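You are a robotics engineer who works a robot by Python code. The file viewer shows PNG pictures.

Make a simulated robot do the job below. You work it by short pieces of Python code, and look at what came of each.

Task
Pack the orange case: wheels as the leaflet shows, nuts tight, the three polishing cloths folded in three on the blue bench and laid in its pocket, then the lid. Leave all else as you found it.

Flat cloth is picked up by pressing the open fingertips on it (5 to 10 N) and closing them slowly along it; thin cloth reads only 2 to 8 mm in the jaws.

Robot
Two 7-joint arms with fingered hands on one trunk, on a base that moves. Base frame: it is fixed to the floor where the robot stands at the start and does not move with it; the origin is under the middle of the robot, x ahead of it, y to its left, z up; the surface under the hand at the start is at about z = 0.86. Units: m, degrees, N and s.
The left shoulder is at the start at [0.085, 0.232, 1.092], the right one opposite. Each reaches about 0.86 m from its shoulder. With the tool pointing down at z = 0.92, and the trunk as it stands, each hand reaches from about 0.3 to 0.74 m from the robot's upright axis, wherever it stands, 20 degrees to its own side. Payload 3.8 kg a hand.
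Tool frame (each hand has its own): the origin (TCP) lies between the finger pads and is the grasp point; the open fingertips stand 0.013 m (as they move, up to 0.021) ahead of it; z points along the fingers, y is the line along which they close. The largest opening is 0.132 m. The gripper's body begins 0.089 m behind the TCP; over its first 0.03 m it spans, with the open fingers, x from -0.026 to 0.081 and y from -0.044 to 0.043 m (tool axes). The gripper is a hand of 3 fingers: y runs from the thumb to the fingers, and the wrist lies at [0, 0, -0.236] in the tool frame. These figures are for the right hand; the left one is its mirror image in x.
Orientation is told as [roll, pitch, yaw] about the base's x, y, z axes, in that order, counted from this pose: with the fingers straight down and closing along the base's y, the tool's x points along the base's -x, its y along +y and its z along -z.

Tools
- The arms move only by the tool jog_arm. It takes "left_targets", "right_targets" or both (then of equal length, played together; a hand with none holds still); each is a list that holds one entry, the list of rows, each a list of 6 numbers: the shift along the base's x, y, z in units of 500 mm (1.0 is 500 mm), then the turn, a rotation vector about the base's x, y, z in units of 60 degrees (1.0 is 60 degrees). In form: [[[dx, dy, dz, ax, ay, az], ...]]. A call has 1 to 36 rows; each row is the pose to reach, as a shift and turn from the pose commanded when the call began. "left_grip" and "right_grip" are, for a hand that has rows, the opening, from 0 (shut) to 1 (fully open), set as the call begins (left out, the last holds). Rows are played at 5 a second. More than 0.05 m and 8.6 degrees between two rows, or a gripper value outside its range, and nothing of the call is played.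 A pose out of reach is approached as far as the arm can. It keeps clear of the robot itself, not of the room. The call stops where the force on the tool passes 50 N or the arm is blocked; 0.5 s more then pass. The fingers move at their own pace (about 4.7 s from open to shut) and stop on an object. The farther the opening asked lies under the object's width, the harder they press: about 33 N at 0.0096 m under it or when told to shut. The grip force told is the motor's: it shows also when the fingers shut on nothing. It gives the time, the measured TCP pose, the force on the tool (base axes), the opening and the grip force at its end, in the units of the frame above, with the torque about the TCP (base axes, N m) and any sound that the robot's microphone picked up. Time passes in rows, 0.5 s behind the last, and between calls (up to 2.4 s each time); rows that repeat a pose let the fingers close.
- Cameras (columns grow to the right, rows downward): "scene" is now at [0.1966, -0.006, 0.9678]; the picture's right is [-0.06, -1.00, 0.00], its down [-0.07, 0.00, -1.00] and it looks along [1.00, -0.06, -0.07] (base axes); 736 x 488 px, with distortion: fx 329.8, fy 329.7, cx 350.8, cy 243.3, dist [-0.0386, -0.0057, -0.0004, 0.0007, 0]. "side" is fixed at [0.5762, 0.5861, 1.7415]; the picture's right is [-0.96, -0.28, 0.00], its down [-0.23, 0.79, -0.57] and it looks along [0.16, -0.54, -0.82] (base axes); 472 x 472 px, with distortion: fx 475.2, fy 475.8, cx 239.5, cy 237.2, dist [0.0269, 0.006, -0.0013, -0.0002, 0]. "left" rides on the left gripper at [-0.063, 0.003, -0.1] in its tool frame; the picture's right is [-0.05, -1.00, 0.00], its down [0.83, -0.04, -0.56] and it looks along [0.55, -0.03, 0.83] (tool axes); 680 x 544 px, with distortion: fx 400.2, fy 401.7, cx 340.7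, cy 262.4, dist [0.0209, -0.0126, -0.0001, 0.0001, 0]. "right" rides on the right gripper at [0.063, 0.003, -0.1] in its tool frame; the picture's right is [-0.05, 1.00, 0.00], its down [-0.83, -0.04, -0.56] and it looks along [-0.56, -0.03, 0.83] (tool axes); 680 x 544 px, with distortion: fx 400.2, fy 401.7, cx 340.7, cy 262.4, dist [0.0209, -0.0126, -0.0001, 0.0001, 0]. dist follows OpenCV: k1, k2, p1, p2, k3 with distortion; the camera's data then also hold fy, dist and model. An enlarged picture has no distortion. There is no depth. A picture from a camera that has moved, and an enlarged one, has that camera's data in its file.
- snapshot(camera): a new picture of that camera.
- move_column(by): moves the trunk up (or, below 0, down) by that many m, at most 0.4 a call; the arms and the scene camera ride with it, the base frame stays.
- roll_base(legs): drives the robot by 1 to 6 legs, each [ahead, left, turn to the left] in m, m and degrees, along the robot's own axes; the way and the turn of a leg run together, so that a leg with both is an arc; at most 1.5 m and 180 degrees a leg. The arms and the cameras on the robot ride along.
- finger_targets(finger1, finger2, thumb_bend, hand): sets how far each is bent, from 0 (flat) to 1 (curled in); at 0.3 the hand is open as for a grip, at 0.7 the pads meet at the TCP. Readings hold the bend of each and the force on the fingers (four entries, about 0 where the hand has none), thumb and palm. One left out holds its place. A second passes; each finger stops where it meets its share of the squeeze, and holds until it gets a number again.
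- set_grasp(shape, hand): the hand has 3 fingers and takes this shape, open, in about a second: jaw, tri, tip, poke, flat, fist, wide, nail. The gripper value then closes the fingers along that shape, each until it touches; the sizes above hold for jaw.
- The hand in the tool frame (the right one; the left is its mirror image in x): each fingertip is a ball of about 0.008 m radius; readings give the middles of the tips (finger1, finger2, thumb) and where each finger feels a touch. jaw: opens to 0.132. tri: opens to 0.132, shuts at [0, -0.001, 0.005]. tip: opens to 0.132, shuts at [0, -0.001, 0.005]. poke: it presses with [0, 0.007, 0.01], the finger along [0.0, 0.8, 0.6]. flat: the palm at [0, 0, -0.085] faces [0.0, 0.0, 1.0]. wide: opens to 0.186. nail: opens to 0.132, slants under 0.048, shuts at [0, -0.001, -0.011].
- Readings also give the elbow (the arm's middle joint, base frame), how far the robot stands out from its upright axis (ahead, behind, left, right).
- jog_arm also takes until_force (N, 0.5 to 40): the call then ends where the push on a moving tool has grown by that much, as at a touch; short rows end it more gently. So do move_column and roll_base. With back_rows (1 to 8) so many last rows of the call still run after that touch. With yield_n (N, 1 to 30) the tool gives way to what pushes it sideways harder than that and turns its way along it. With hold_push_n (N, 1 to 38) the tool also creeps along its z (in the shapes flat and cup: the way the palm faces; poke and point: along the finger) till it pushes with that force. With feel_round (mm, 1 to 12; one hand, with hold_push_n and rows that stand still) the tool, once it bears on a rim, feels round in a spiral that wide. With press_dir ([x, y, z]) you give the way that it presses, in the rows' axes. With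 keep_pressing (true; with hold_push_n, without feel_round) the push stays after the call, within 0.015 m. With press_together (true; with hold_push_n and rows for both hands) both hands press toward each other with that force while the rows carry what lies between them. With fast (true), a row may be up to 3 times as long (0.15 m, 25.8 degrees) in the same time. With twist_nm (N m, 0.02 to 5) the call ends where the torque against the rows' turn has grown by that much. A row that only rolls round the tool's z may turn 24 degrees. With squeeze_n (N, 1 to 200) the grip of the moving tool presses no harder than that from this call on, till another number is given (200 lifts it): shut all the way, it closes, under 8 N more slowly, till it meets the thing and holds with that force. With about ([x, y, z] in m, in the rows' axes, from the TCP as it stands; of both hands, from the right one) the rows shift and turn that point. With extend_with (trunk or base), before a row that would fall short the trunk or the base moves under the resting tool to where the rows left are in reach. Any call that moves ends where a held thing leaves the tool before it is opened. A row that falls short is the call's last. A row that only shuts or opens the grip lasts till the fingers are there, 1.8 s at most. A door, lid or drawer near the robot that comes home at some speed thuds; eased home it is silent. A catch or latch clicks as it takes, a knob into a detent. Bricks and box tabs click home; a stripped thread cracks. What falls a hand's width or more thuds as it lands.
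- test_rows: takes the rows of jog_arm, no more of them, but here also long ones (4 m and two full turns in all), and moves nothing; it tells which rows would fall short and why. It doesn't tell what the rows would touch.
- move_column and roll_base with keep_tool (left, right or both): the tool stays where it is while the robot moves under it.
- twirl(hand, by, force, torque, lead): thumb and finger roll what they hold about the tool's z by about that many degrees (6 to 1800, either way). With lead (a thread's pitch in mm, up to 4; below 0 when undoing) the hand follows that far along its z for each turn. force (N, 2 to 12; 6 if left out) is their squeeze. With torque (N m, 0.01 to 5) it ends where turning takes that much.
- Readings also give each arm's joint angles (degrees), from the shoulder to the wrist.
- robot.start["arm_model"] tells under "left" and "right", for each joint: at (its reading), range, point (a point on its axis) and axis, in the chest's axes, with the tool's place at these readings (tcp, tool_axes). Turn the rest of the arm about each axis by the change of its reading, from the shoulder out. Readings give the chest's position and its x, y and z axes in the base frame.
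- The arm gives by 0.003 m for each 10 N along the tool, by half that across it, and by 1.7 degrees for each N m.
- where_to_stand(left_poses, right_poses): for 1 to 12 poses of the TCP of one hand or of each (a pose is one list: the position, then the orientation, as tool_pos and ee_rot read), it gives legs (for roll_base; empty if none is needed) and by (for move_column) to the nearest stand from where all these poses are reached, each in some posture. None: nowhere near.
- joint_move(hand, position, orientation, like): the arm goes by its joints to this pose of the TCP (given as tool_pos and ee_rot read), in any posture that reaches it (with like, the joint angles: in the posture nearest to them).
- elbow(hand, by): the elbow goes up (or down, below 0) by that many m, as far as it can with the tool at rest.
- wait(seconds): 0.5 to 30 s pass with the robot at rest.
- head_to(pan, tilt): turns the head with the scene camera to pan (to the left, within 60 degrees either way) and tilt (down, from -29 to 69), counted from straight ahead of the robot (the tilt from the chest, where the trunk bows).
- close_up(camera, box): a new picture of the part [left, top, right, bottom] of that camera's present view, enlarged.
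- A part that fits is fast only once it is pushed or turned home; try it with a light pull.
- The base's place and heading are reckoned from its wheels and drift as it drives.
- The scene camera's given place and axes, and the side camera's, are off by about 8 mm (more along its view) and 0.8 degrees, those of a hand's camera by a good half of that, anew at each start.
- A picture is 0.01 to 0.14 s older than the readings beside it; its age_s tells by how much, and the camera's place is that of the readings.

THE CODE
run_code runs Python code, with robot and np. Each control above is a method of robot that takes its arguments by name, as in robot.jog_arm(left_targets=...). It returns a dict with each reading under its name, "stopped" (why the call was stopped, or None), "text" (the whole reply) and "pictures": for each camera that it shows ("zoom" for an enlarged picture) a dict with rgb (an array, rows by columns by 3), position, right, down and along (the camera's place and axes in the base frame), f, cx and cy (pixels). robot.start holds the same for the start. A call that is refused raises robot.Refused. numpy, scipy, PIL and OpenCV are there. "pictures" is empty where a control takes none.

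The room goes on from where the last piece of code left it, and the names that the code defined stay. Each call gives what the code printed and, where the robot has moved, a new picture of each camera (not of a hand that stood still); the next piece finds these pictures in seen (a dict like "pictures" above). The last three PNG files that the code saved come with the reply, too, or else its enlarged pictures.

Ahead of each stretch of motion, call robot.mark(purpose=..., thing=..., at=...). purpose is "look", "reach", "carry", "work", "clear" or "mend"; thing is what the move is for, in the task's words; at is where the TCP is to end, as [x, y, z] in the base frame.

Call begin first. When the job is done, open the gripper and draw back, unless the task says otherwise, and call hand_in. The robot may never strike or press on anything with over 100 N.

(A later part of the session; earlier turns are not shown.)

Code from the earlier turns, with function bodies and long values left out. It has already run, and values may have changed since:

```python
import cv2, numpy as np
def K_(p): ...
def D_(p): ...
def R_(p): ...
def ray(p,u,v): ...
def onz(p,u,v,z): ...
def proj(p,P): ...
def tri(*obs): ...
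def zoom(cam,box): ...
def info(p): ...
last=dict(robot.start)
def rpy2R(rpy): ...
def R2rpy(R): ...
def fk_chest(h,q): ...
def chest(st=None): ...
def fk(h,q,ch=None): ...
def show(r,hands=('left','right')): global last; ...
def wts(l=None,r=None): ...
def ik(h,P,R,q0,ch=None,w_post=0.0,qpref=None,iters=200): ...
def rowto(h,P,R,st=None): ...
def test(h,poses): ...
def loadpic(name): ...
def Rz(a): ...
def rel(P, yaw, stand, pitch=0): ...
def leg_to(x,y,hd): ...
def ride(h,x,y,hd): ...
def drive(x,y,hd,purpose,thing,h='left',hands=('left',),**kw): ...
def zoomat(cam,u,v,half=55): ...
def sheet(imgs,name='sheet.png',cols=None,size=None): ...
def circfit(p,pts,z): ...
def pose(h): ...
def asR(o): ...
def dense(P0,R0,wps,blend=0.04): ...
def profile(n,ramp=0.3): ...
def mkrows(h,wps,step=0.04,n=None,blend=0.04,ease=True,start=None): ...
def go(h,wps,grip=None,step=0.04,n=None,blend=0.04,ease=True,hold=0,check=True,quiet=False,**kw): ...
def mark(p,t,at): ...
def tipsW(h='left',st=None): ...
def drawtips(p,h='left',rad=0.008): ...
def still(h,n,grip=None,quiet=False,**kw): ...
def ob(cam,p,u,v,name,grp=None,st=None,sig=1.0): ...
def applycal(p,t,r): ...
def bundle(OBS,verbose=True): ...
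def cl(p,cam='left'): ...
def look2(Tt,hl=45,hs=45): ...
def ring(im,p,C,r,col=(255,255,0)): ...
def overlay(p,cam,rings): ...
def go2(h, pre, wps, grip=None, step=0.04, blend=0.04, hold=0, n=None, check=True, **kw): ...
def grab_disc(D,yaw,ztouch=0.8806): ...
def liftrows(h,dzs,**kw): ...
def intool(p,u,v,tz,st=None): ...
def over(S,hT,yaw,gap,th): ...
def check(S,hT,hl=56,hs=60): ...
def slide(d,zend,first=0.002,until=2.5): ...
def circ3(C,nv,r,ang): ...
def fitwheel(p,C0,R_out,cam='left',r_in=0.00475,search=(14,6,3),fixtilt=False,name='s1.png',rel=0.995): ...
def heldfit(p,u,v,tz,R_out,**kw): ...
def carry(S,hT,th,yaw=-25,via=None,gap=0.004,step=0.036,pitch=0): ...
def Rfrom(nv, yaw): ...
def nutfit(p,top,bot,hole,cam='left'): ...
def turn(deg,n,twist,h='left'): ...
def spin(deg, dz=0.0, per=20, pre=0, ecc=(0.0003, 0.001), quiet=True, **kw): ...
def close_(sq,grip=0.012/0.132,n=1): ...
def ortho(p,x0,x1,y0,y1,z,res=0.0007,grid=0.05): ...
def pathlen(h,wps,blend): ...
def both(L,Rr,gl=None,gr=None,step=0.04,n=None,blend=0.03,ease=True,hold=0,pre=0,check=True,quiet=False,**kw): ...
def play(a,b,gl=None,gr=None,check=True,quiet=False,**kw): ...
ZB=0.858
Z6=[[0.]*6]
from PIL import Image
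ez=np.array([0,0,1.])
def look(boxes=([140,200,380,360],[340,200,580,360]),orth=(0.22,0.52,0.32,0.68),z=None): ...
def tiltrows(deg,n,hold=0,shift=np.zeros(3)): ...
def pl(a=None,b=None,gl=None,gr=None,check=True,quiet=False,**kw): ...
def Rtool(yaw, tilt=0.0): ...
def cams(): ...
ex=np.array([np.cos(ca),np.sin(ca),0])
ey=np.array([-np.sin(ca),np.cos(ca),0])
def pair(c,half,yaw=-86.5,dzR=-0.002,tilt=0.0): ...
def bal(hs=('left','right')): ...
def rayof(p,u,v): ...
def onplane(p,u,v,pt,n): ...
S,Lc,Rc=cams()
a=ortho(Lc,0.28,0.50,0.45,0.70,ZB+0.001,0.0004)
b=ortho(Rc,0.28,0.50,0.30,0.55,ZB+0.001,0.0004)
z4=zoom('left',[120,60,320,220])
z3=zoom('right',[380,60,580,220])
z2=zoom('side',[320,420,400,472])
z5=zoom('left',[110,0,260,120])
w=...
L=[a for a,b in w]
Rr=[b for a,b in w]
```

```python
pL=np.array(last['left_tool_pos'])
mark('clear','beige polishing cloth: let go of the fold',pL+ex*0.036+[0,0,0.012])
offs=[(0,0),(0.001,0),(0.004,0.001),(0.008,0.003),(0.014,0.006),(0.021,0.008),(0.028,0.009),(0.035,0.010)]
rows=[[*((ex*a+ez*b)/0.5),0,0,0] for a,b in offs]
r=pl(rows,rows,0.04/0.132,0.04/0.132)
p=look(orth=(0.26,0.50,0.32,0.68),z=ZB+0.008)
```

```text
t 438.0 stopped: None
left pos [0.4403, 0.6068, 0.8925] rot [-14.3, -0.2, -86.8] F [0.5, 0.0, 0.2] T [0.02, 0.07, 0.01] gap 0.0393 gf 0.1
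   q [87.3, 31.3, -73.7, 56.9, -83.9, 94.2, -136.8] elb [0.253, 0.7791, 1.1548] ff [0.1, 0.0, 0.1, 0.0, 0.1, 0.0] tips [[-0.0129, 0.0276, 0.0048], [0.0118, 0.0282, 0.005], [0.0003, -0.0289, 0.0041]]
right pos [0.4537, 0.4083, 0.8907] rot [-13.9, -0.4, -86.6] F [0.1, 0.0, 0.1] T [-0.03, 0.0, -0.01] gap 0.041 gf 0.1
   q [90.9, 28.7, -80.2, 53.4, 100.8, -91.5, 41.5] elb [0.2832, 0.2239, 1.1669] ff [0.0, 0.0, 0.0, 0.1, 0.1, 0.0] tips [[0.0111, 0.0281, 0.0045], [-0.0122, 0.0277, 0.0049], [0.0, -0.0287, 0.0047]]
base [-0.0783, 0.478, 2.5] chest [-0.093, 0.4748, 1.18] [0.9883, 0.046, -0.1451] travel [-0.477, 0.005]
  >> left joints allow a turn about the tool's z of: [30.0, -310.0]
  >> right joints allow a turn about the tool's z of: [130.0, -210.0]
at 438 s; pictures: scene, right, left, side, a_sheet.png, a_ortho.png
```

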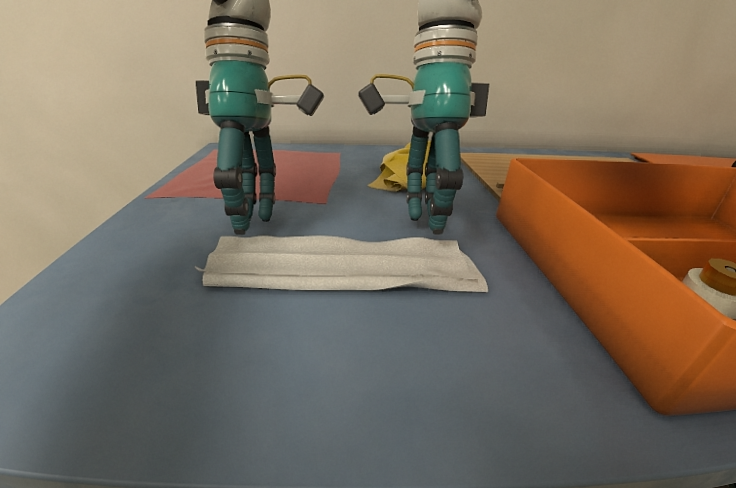

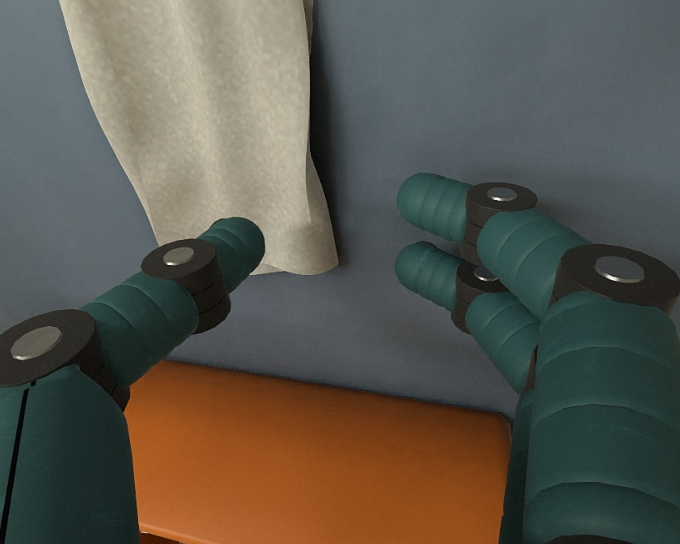

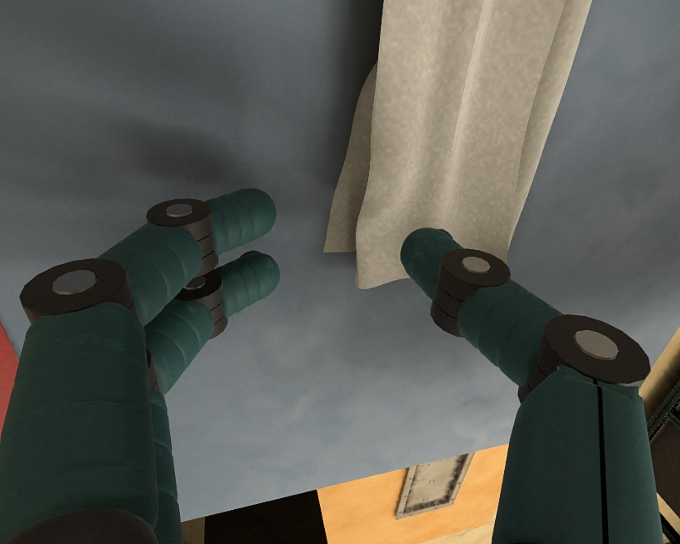

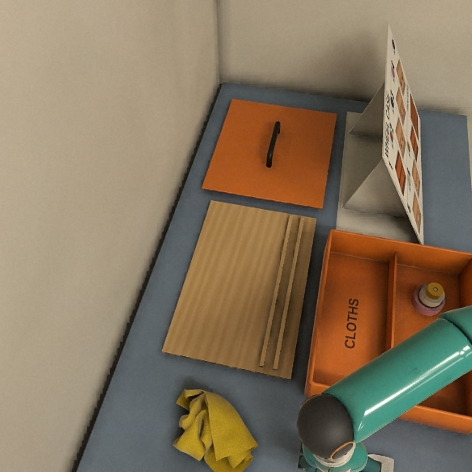

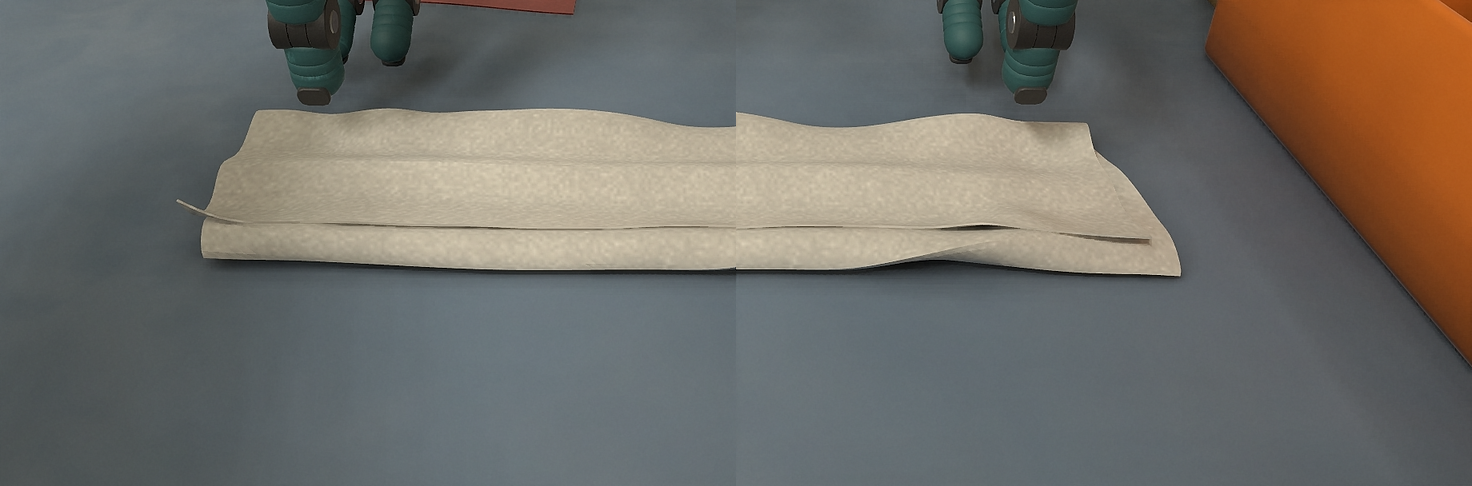

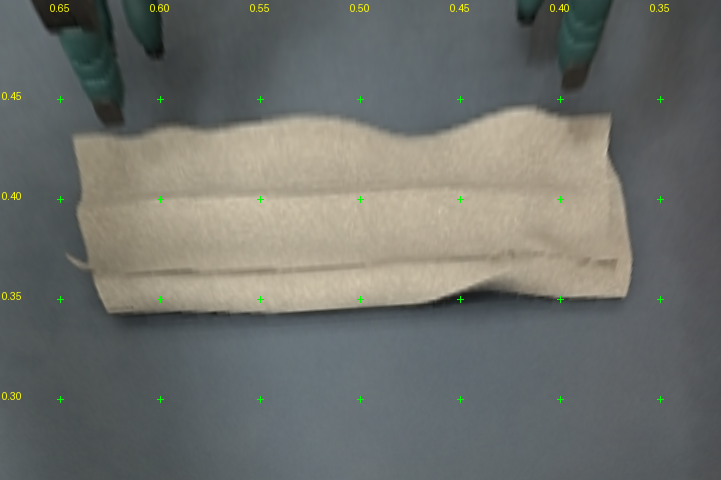

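```python
S,Lc,Rc=cams()
a=ortho(Lc,0.31,0.47,0.50,0.68,ZB+0.010,0.0003); b=ortho(Rc,0.31,0.47,0.33,0.51,ZB+0.010,0.0003)
sheet([a,b],'a_sheet.png')
print('apex L end',tri((S,223,236),(Lc,359,289)),'apex R end',tri((S,455,240),(Rc,338,264)))
print('bottom far-left corner',onz(Lc,323,252,ZB))
sd=robot.snapshot(camera='side')['pictures']['side']
zs=zoom('side',[290,215,472,440]); Image.fromarray(zs['rgb']).resize((900,900)).save('a_side.png')
```

```text
apex L end (array([0.4223, 0.6359, 0.8719]), [0.0001, 0.0001]) apex R end (array([0.4479, 0.3771, 0.8609]), [0.0031, 0.0031])
bottom far-left corner [0.4349 0.6262 0.858 ]
at 438 s; pictures: a_sheet.png, a_side.png
```

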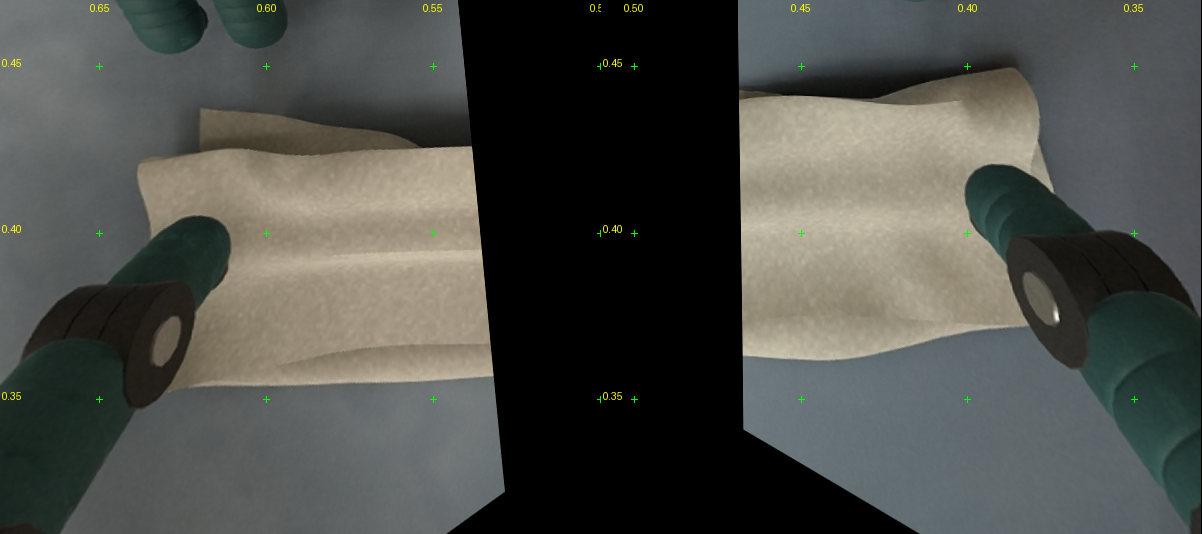

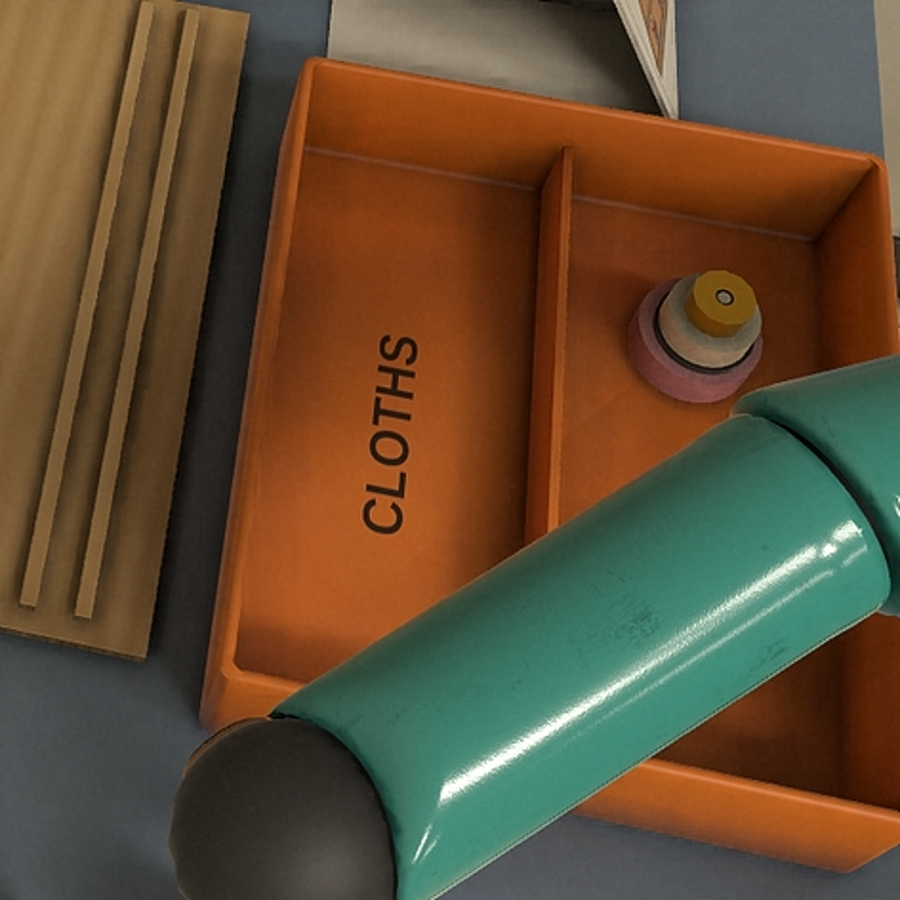

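```python
tL=np.array([0.389,0.600,0.882]); tR=np.array([0.402,0.409,0.880])
mark('reach','folded beige polishing cloth: both ends',tL-[0,0,0.009])
r=both([(tL+[0.022,0.002,0.019],Rtool(-86.5,5)),(tL+[0.003,0,0.014],Rtool(-86.5,0.5)),(tL,Rtool(-86.5,0.1))],[(tR+[0.022,0,0.019],Rtool(-86.5,5)),(tR+[0.003,0,0.014],Rtool(-86.5,0.5)),(tR,Rtool(-86.5,0.1))],gl=0.046/0.132,gr=0.046/0.132,step=0.016,blend=0.012,quiet=True)
T0={h:np.array(last[h+'_torque']) for h in ('left','right')}; F0={h:np.array(last[h+'_wrist_force']) for h in ('left','right')}
rows=[[0,0,-d/0.5,0,0,0] for d in (0.004,0.007,0.007,0.007,0.007)]
r=pl(rows,rows,hold_push_n=8)
bal()
```

```text
stopped None [0.3895, 0.6006, 0.8816] [0.4019, 0.4095, 0.8793] [-0.1, -0.6, 0.5] [0.1, -0.2, 0.5]
t 441.7 stopped: None
left pos [0.3895, 0.6006, 0.8723] rot [0.3, 0.1, -86.4] F [-0.9, 0.3, 9.0] T [0.12, -0.28, 0.04] gap 0.0455 gf 0.1
   q [83.6, 43.7, -76.9, 92.3, -96.1, 81.3, -113.2] elb [0.231, 0.8489, 1.1559] ff [0.0, 0.0, 0.1, 0.0, 0.0, 0.0] tips [[-0.0125, 0.03, 0.005], [0.0121, 0.0311, 0.0051], [0.0001, -0.0318, 0.004]]
right pos [0.4021, 0.41, 0.8693] rot [0.4, 0.3, -86.4] F [-0.4, -0.1, 9.0] T [-0.06, -0.21, -0.04] gap 0.0462 gf 0.0
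   q [88.7, 42.1, -84.1, 90.2, 88.1, -75.9, 65.6] elb [0.2711, 0.1489, 1.176] ff [0.1, 0.0, 0.1, 0.0, 0.1, 0.0] tips [[0.0123, 0.0303, 0.0052], [-0.0119, 0.0299, 0.0045], [-0.0009, -0.0323, 0.0042]]
base [-0.0783, 0.478, 2.5] chest [-0.0939, 0.4749, 1.1798] [0.9883, 0.0461, -0.1456] travel [-0.477, 0.005]
  >> left joints allow a turn about the tool's z of: [60.0, -300.0]
  >> right joints allow a turn about the tool's z of: [100.0, -230.0]
left Fz 8.5 cop along y 0.0305 (half span 0.0309) share fingers 0.99 cop x -0.0020
right Fz 8.5 cop along y 0.0260 (half span 0.0313) share fingers 0.92 cop x -0.0100
at 442 s; pictures: scene, right, left, side
```

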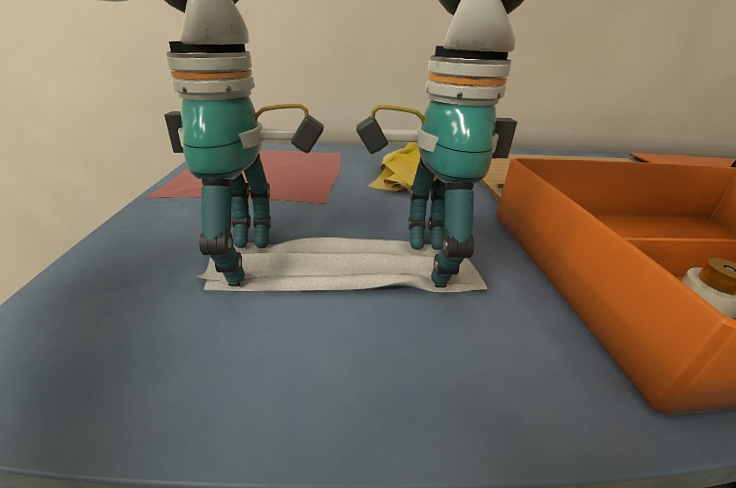

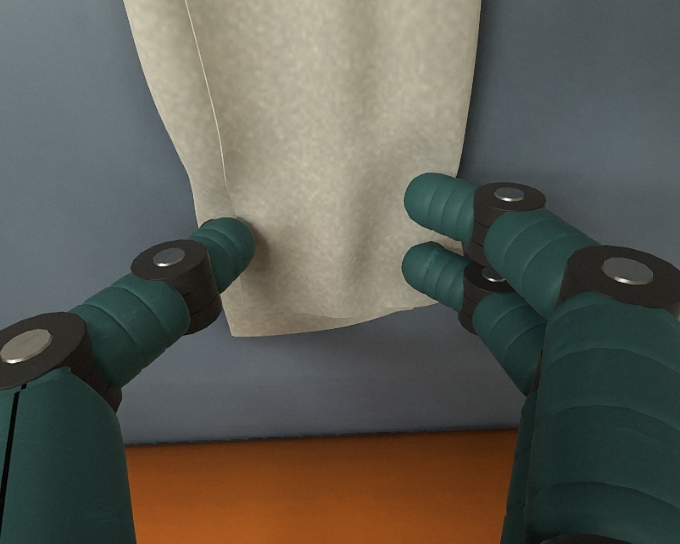

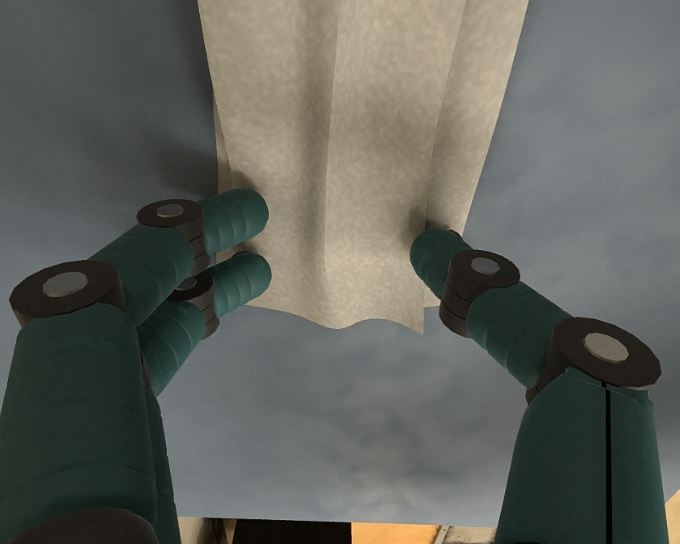

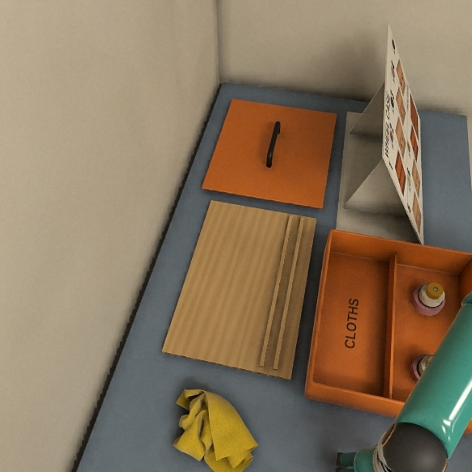

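```python
mark('work','folded beige polishing cloth: pinch its three layers',last['left_tool_pos'])
r=pl(tiltrows(-1.0,1,2),tiltrows(-0.9,1,2),hold_push_n=8)
bal()
```

```text
t 442.8 stopped: None
left pos [0.3887, 0.6003, 0.8727] rot [1.2, -0.1, -86.5] F [-0.7, -1.0, 9.0] T [0.09, 0.08, 0.01] gap 0.0457 gf 0.1
   q [83.5, 44.2, -77.0, 93.5, -96.9, 80.8, -112.3] elb [0.2301, 0.851, 1.1571] ff [0.0, 0.0, 0.0, 0.0, 0.1, 0.1] tips [[-0.012, 0.0317, 0.0056], [0.0117, 0.0311, 0.0055], [0.0001, -0.0318, 0.004]]
right pos [0.4011, 0.4097, 0.8699] rot [1.1, 0.3, -86.3] F [-1.1, 0.4, 7.1] T [-0.05, -0.14, -0.01] gap 0.0455 gf 0.0
   q [88.8, 42.5, -84.2, 91.3, 87.3, -75.5, 66.5] elb [0.271, 0.147, 1.1779] ff [0.0, 0.0, 0.0, 0.0, 0.0, 0.0] tips [[0.0118, 0.0308, 0.0056], [-0.0119, 0.0303, 0.0055], [-0.0009, -0.0323, 0.0042]]
base [-0.0783, 0.478, 2.5] chest [-0.0939, 0.4748, 1.1798] [0.9883, 0.046, -0.1452] travel [-0.477, 0.005]
  >> left joints allow a turn about the tool's z of: [60.0, -300.0]
  >> right joints allow a turn about the tool's z of: [100.0, -230.0]
left Fz 8.5 cop along y -0.0122 (half span 0.0318) share fingers 0.31 cop x -0.0010
right Fz 6.6 cop along y 0.0242 (half span 0.0316) share fingers 0.88 cop x -0.0118
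at 443 s; pictures: scene, side
```

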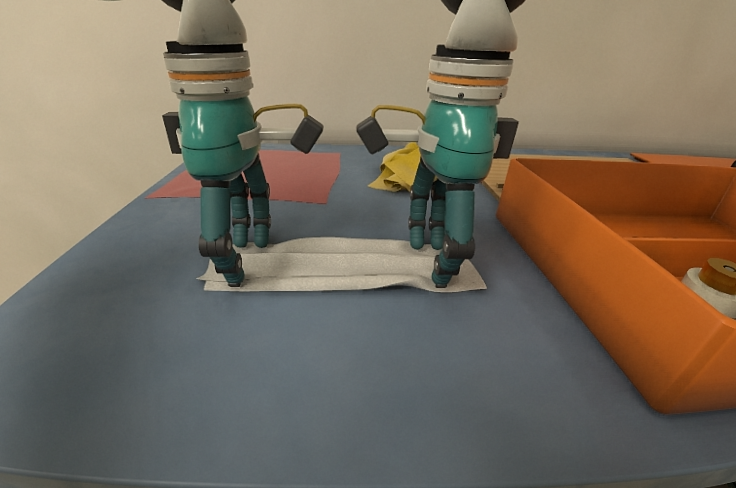

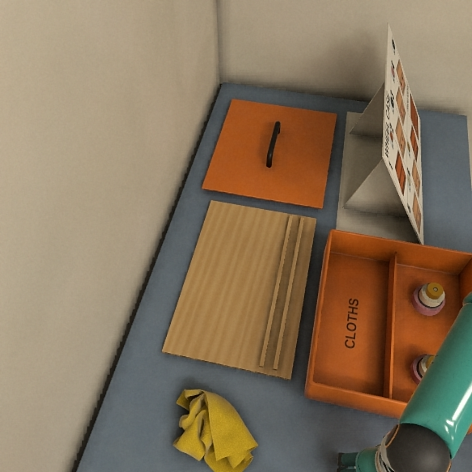

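```python
r=pl(tiltrows(0.1,1,5),tiltrows(-0.6,1,5),0.026/0.132,0.026/0.132,hold_push_n=8,squeeze_n=7)
bal()
z1=zoom('scene',[170,210,330,316]); z2=zoom('scene',[360,210,520,316]); z3=zoom('right',[190,140,470,364]); z4=zoom('left',[200,140,480,364])
sheet([z['rgb'] for z in (z1,z2,z4,z3)],'a_sheet.png',cols=2)
```

```text
t 444.5 stopped: None
left pos [0.3897, 0.5999, 0.8713] rot [1.3, -0.1, -86.5] F [-0.1, -0.8, 6.5] T [0.05, -0.09, 0.01] gap 0.022 gf 1.5
   q [83.4, 44.1, -77.1, 93.5, -97.2, 80.6, -112.2] elb [0.23, 0.8512, 1.1559] ff [0.0, 0.0, 0.1, 0.0, 0.1, 0.0] tips [[-0.0115, 0.0157, 0.0047], [0.0118, 0.0177, 0.0043], [0.0003, -0.0163, 0.0024]]
right pos [0.4022, 0.4096, 0.8683] rot [1.5, 0.3, -86.3] F [0.4, -0.2, 6.7] T [-0.05, -0.02, -0.03] gap 0.0235 gf 1.4
   q [88.6, 42.5, -84.3, 91.5, 86.8, -75.3, 66.6] elb [0.27, 0.1471, 1.1771] ff [0.0, 0.0, 0.0, 0.0, 0.0, 0.0] tips [[0.0123, 0.0179, 0.0047], [-0.0125, 0.0181, 0.0038], [-0.0001, -0.0152, 0.0019]]
base [-0.0783, 0.478, 2.5] chest [-0.0936, 0.4748, 1.1799] [0.9883, 0.046, -0.1451] travel [-0.477, 0.005]
  >> left joints allow a turn about the tool's z of: [60.0, -300.0]
  >> right joints allow a turn about the tool's z of: [100.0, -230.0]
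left Fz 6.0 cop along y 0.0094 (half span 0.0160) share fingers 0.79 cop x -0.0102
right Fz 6.2 cop along y 0.0036 (half span 0.0165) share fingers 0.61 cop x -0.0099
at 444 s; pictures: scene, right, left, side, a_sheet.png
```

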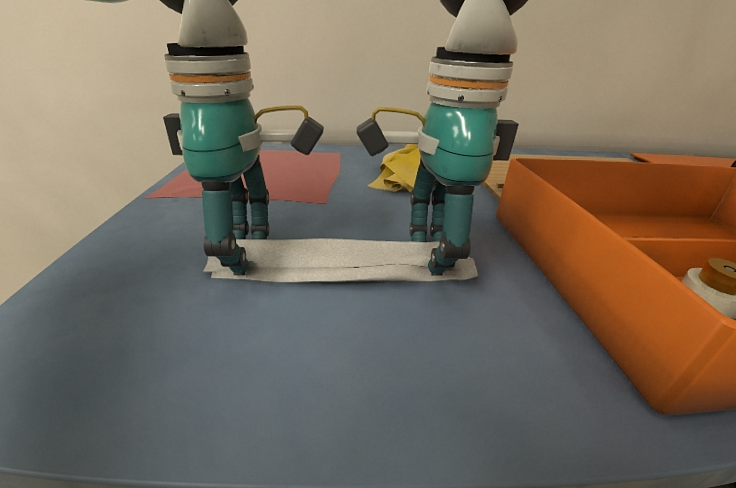

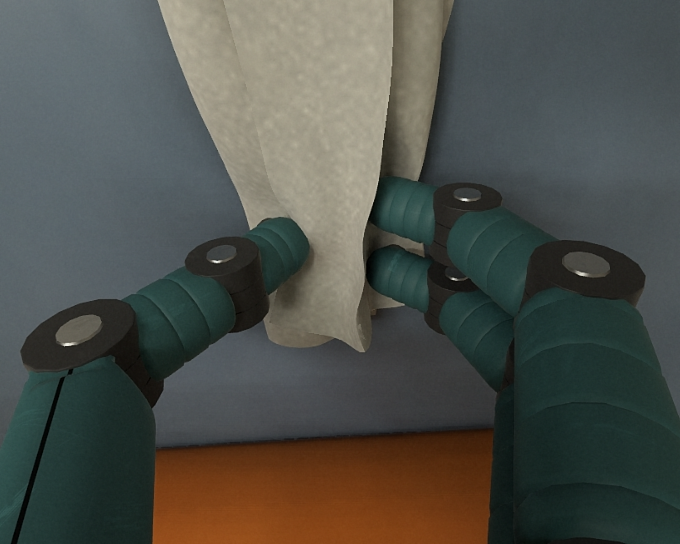

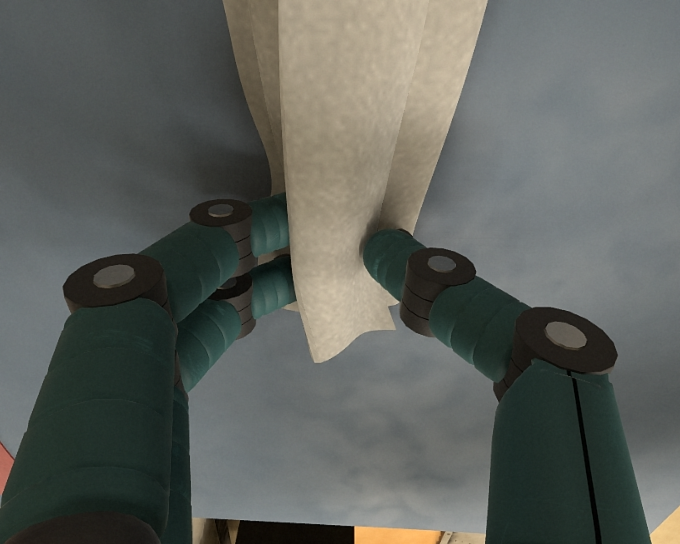

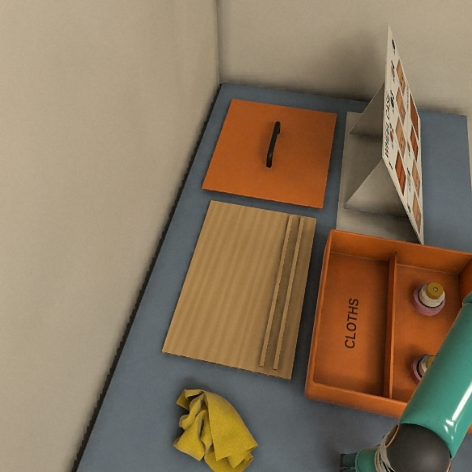

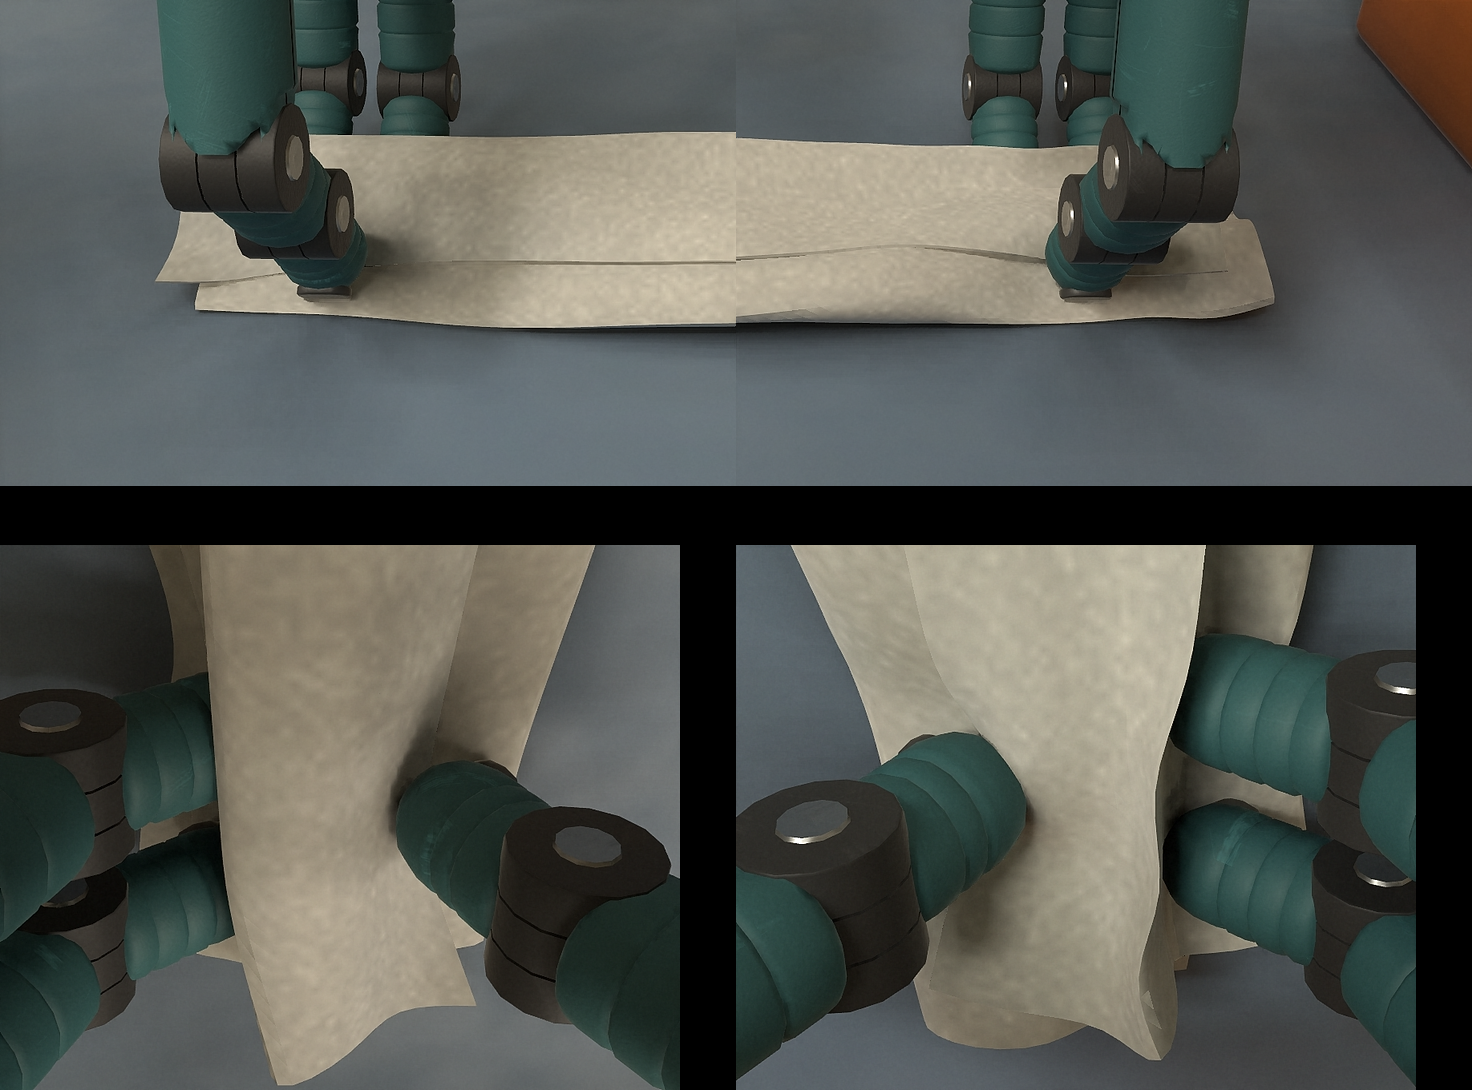

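```python
r=pl(Z6*6,Z6*6,0,0,hold_push_n=7,squeeze_n=7)
z3=zoom('right',[190,140,470,364]); z4=zoom('left',[200,140,480,364])
mark('carry','folded beige polishing cloth: to the CLOTHS pocket',[0.459,0.236,0.885])
offs=[0,0.004,0.012,0.024,0.038,0.05]
rows=[[0,0,d/0.5,0,0,0] for d in offs]
r=pl(rows,rows,0,0,squeeze_n=12)
z1=zoom('scene',[170,160,370,293]); z2=zoom('scene',[330,160,530,293])
sheet([z['rgb'] for z in (z1,z2,z4,z3)],'a_sheet.png',cols=2)
```

```text
t 446.2 stopped: None
left pos [0.3902, 0.6001, 0.871] rot [1.4, -0.1, -86.4] F [0.7, -0.7, 7.7] T [0.08, -0.11, 0.02] gap 0.0118 gf 7.1
   q [83.4, 44.1, -77.1, 93.5, -97.3, 80.6, -112.2] elb [0.23, 0.8512, 1.1559] ff [0.0, 0.0, 0.0, 0.1, 0.0, 0.1] tips [[-0.0129, 0.0102, 0.005], [0.0122, 0.0112, 0.0038], [0.0004, -0.0106, 0.0014]]
right pos [0.4022, 0.4103, 0.8682] rot [1.5, 0.3, -86.3] F [1.3, 0.7, 5.9] T [-0.07, -0.03, -0.01] gap 0.0138 gf 6.7
   q [88.6, 42.5, -84.3, 91.5, 86.8, -75.3, 66.7] elb [0.2711, 0.1472, 1.1768] ff [0.0, 0.0, 0.0, 0.0, 0.1, 0.0] tips [[0.0116, 0.0135, 0.0042], [-0.0119, 0.0124, 0.0046], [0.0005, -0.0084, 0.0024]]
base [-0.0783, 0.478, 2.5] chest [-0.0934, 0.4748, 1.1798] [0.9883, 0.0461, -0.1456] travel [-0.477, 0.005]
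  >> left joints allow a turn about the tool's z of: [60.0, -300.0]
  >> right joints allow a turn about the tool's z of: [100.0, -230.0]
t 448.8 stopped: None
left pos [0.3896, 0.6007, 0.9171] rot [1.1, 0.1, -86.4] F [-0.3, -2.1, 0.5] T [0.1, -0.08, 0.03] gap 0.0088 gf 12.0
   q [87.1, 46.0, -74.6, 95.2, -93.2, 84.7, -111.9] elb [0.2299, 0.854, 1.18] ff [0.1, 0.1, 0.1, 0.0, 0.0, 0.0] tips [[-0.0117, 0.0086, 0.0034], [0.0124, 0.009, 0.0044], [-0.0006, -0.009, 0.002]]
right pos [0.4017, 0.4091, 0.914] rot [1.2, 0.2, -86.3] F [0.1, 1.4, 0.2] T [0.0, 0.03, -0.02] gap 0.005 gf 11.9
   q [91.9, 44.7, -81.4, 93.4, 90.3, -79.6, 66.7] elb [0.269, 0.1421, 1.2001] ff [0.1, 0.1, 0.0, 0.0, 0.1, 0.0] tips [[0.0123, 0.01, 0.0045], [-0.0119, 0.0102, 0.0032], [-0.0003, -0.0063, 0.0024]]
base [-0.0783, 0.478, 2.5] chest [-0.0927, 0.475, 1.1797] [0.9881, 0.046, -0.1465] travel [-0.477, 0.005]
  >> left joints allow a turn about the tool's z of: [60.0, -280.0]
  >> right joints allow a turn about the tool's z of: [100.0, -230.0]
at 449 s; pictures: scene, right, left, side, a_sheet.png
```

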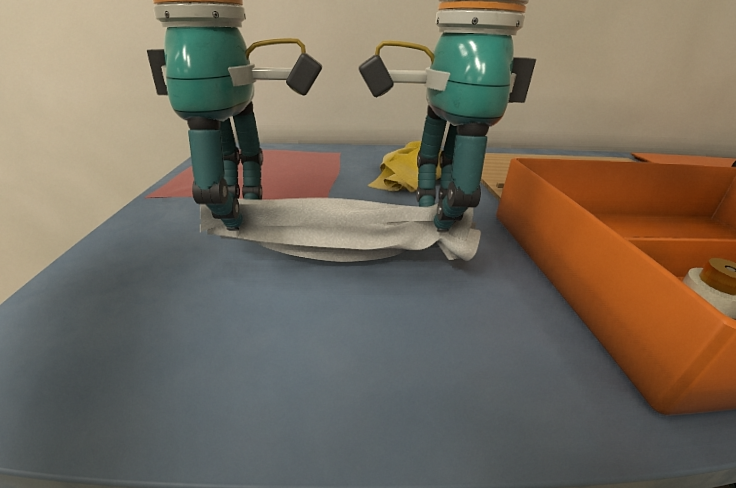

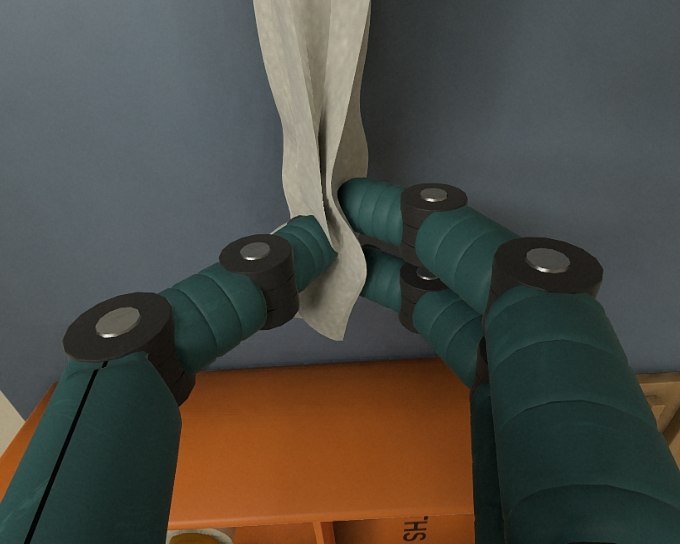

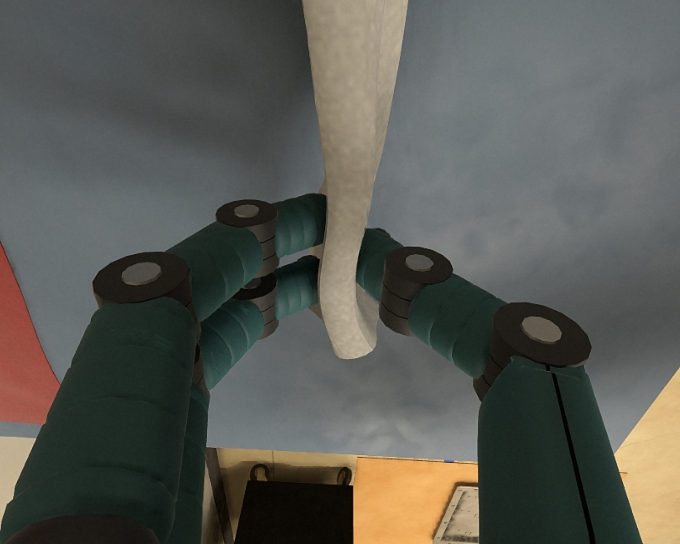

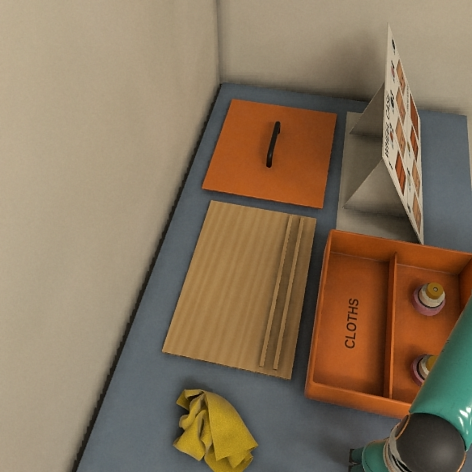

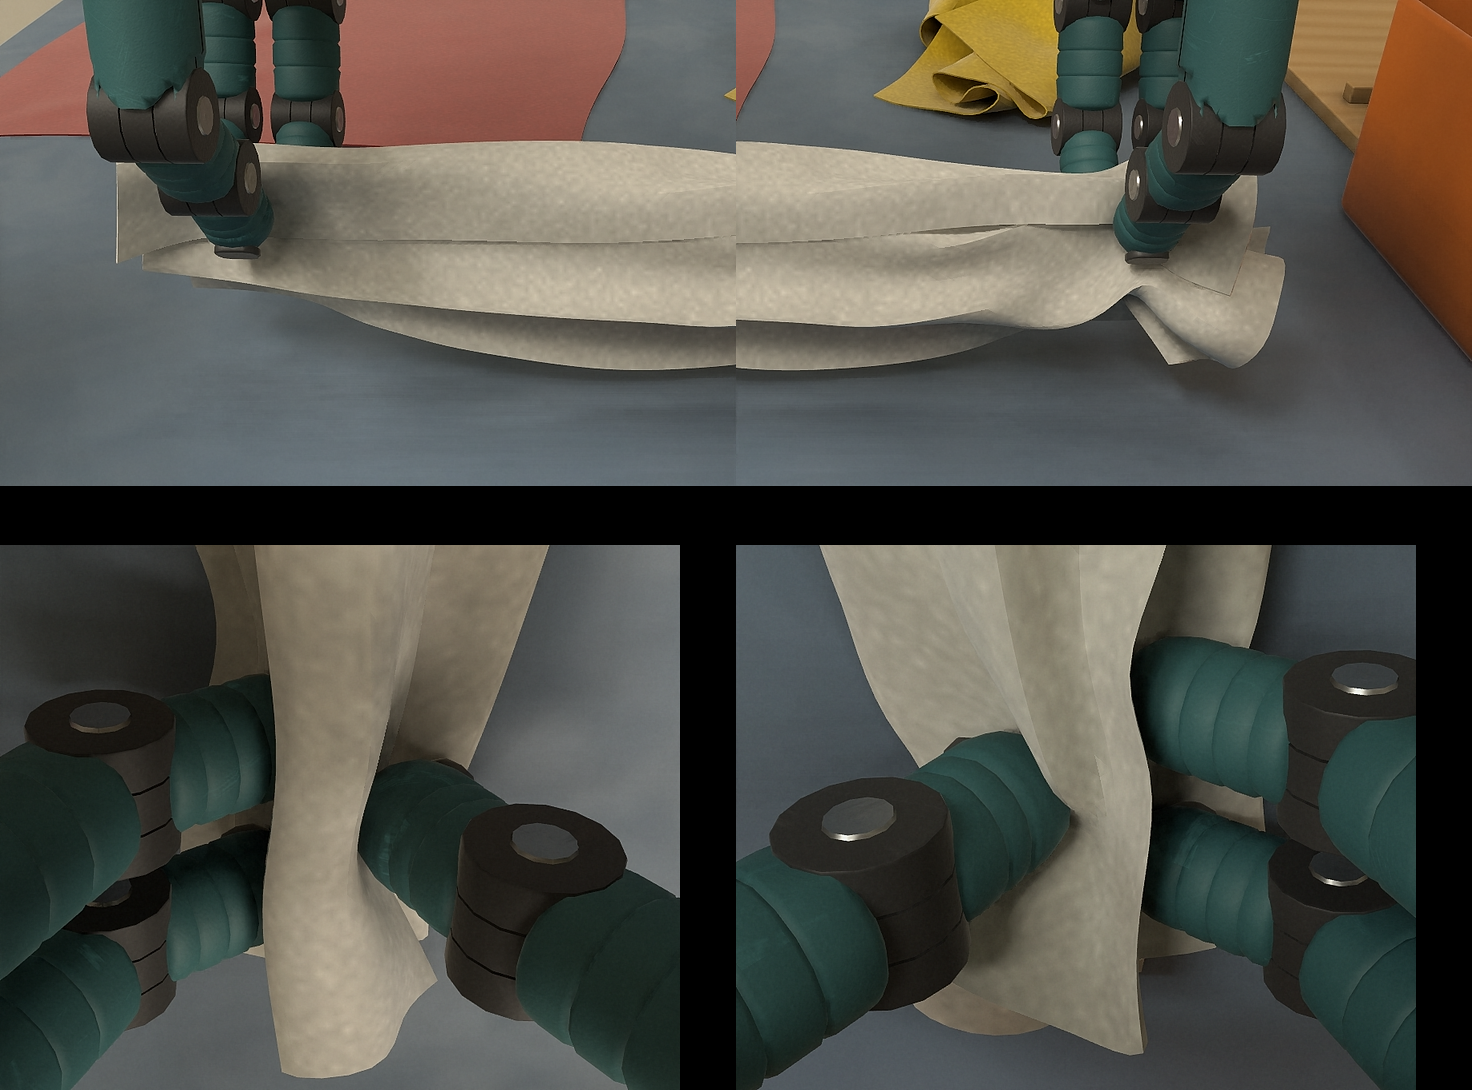

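```python
offs=[0.012,0.032,0.056,0.076,0.088,0.092]
rl=[[*((ez*d-ey*0.001*(i+1)/6)/0.5),0,0,0] for i,d in enumerate(offs)]; rr=[[*((ez*d+ey*0.001*(i+1)/6)/0.5),0,0,0] for i,d in enumerate(offs)]
r=pl(rl,rr,quiet=True)
print(leg_to(-0.012,0.109,3.0))
r=robot.roll_base(legs=[list(map(float,leg_to(-0.012,0.109,3.0)))]); show(r,['left','right'])
```

```text
t 450.5 stopped: None
left pos [0.3893, 0.6001, 1.0092] rot [1.1, 0.1, -86.3] F [-0.4, -1.2, 0.3] T [0.13, -0.08, 0.02] gap 0.0088 gf 11.7
   q [94.5, 48.4, -69.8, 95.0, -85.5, 92.7, -112.3] elb [0.2279, 0.8541, 1.2269] ff [0.0, 0.0, 0.1, 0.0, 0.1, 0.0] tips [[-0.0117, 0.0086, 0.0034], [0.0124, 0.009, 0.0044], [-0.0006, -0.009, 0.002]]
right pos [0.4011, 0.4102, 1.006] rot [1.2, 0.2, -86.4] F [0.1, 0.7, 0.1] T [-0.05, 0.02, -0.02] gap 0.0047 gf 12.2
   q [99.5, 47.3, -76.9, 93.3, 98.1, -87.5, 65.8] elb [0.2639, 0.141, 1.2471] ff [0.0, 0.1, 0.1, 0.0, 0.0, 0.0] tips [[0.0123, 0.01, 0.0045], [-0.0119, 0.0102, 0.0032], [-0.0003, -0.0063, 0.0024]]
base [-0.0783, 0.478, 2.5] chest [-0.0933, 0.475, 1.1802] [0.9886, 0.0461, -0.1437] travel [-0.477, 0.005]
  >> left joints allow a turn about the tool's z of: [60.0, -280.0]
  >> right joints allow a turn about the tool's z of: [110.0, -230.0]
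[0.04851987255774717, -0.37175718415481207, 0.5]
t 454.6 stopped: None
left pos [0.4551, 0.2493, 1.009] rot [1.1, 0.1, -85.9] F [-0.3, -1.1, 0.4] T [0.11, -0.05, 0.01] gap 0.0088 gf 12.3
   q [94.5, 48.3, -69.8, 94.9, -85.5, 92.7, -112.3] elb [0.2922, 0.5021, 1.227] ff [0.1, 0.1, 0.0, 0.0, 0.0, 0.1] tips [[-0.0117, 0.0086, 0.0034], [0.0124, 0.009, 0.0044], [-0.0006, -0.009, 0.002]]
right pos [0.4688, 0.0598, 1.0058] rot [1.2, 0.2, -85.9] F [0.0, 0.5, 0.2] T [-0.03, 0.01, -0.02] gap 0.0047 gf 11.6
   q [99.5, 47.3, -77.0, 93.2, 98.0, -87.5, 65.8] elb [0.3341, -0.2099, 1.2469] ff [0.0, 0.1, 0.0, 0.0, 0.0, 0.0] tips [[0.0123, 0.01, 0.0045], [-0.0119, 0.0102, 0.0032], [-0.0003, -0.0063, 0.0024]]
base [-0.0132, 0.1205, 3.0] chest [-0.0264, 0.1203, 1.1804] [0.9881, 0.0544, -0.1436] travel [-0.477, 0.004]
at 455 s; pictures: scene, right, left, side
```

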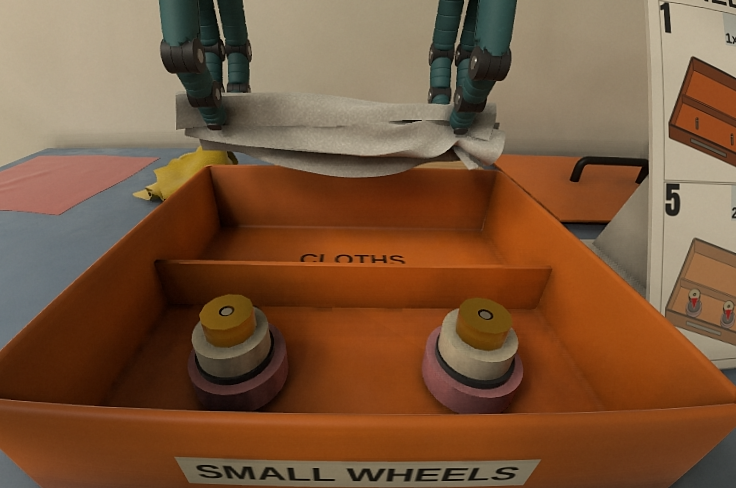

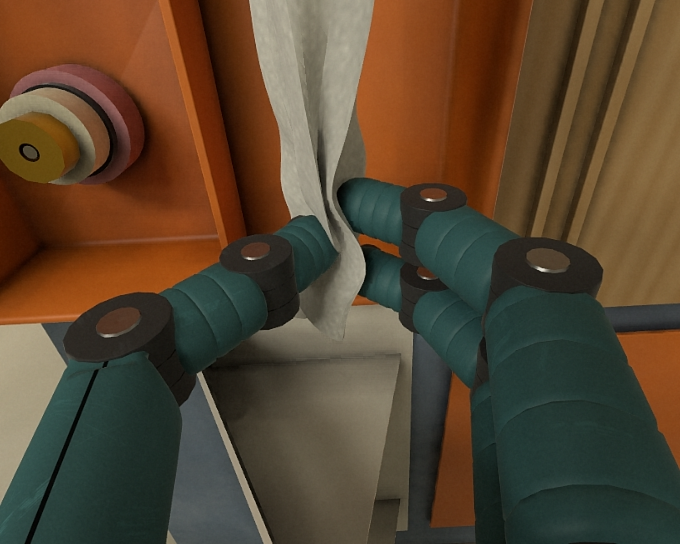

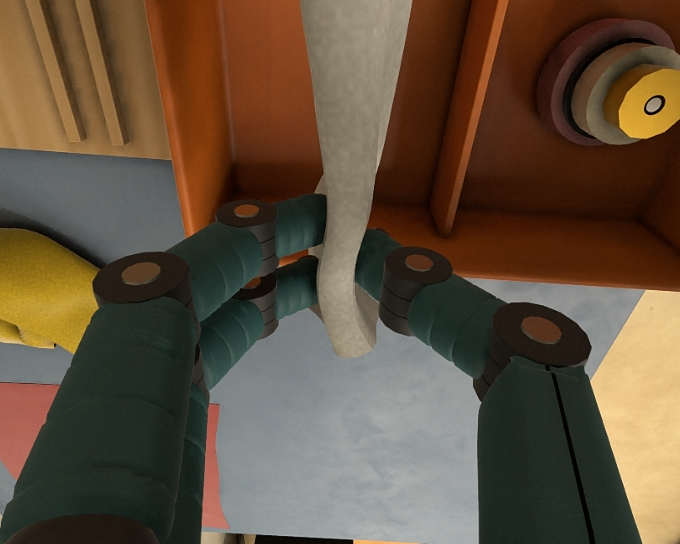

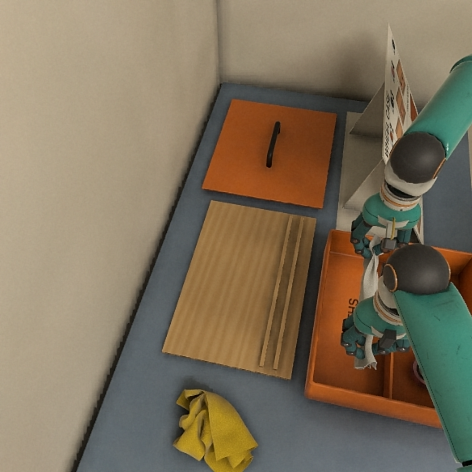

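```python
S,Lc,Rc=cams()
print('nut L',tri((S,227,311),(Lc,654,104)),'nut R',tri((S,485,314),(Rc,28,152)))
print('divider top left end',tri((S,156,262),(Lc,446,236)))
print('far-left floor corner',tri((S,220,226),(Lc,236,196)))
a=ortho(Lc,0.36,0.57,0.14,0.34,0.942,0.0004); b=ortho(Rc,0.36,0.57,-0.06,0.14,0.942,0.0004)
a2=ortho(Lc,0.36,0.57,0.14,0.34,0.8625,0.0004); b2=ortho(Rc,0.36,0.57,-0.06,0.14,0.8625,0.0004)
sheet([a,b,a2,b2],'a_sheet.png',cols=2)
Image.fromarray(ortho(S,0.22,0.58,-0.08,0.34,0.942,0.0005)).save('a_ortho.png')
```

```text
nut L (array([0.3189, 0.2067, 0.9243]), [0.0011, 0.0011]) nut R (array([0.3294, 0.0582, 0.9219]), [0.0002, 0.0002])
divider top left end (array([0.3863, 0.293 , 0.9067]), [0.0012, 0.0012])
far-left floor corner (array([0.5203, 0.3018, 0.8662]), [0.001, 0.001])
at 455 s; pictures: a_sheet.png, a_ortho.png
```

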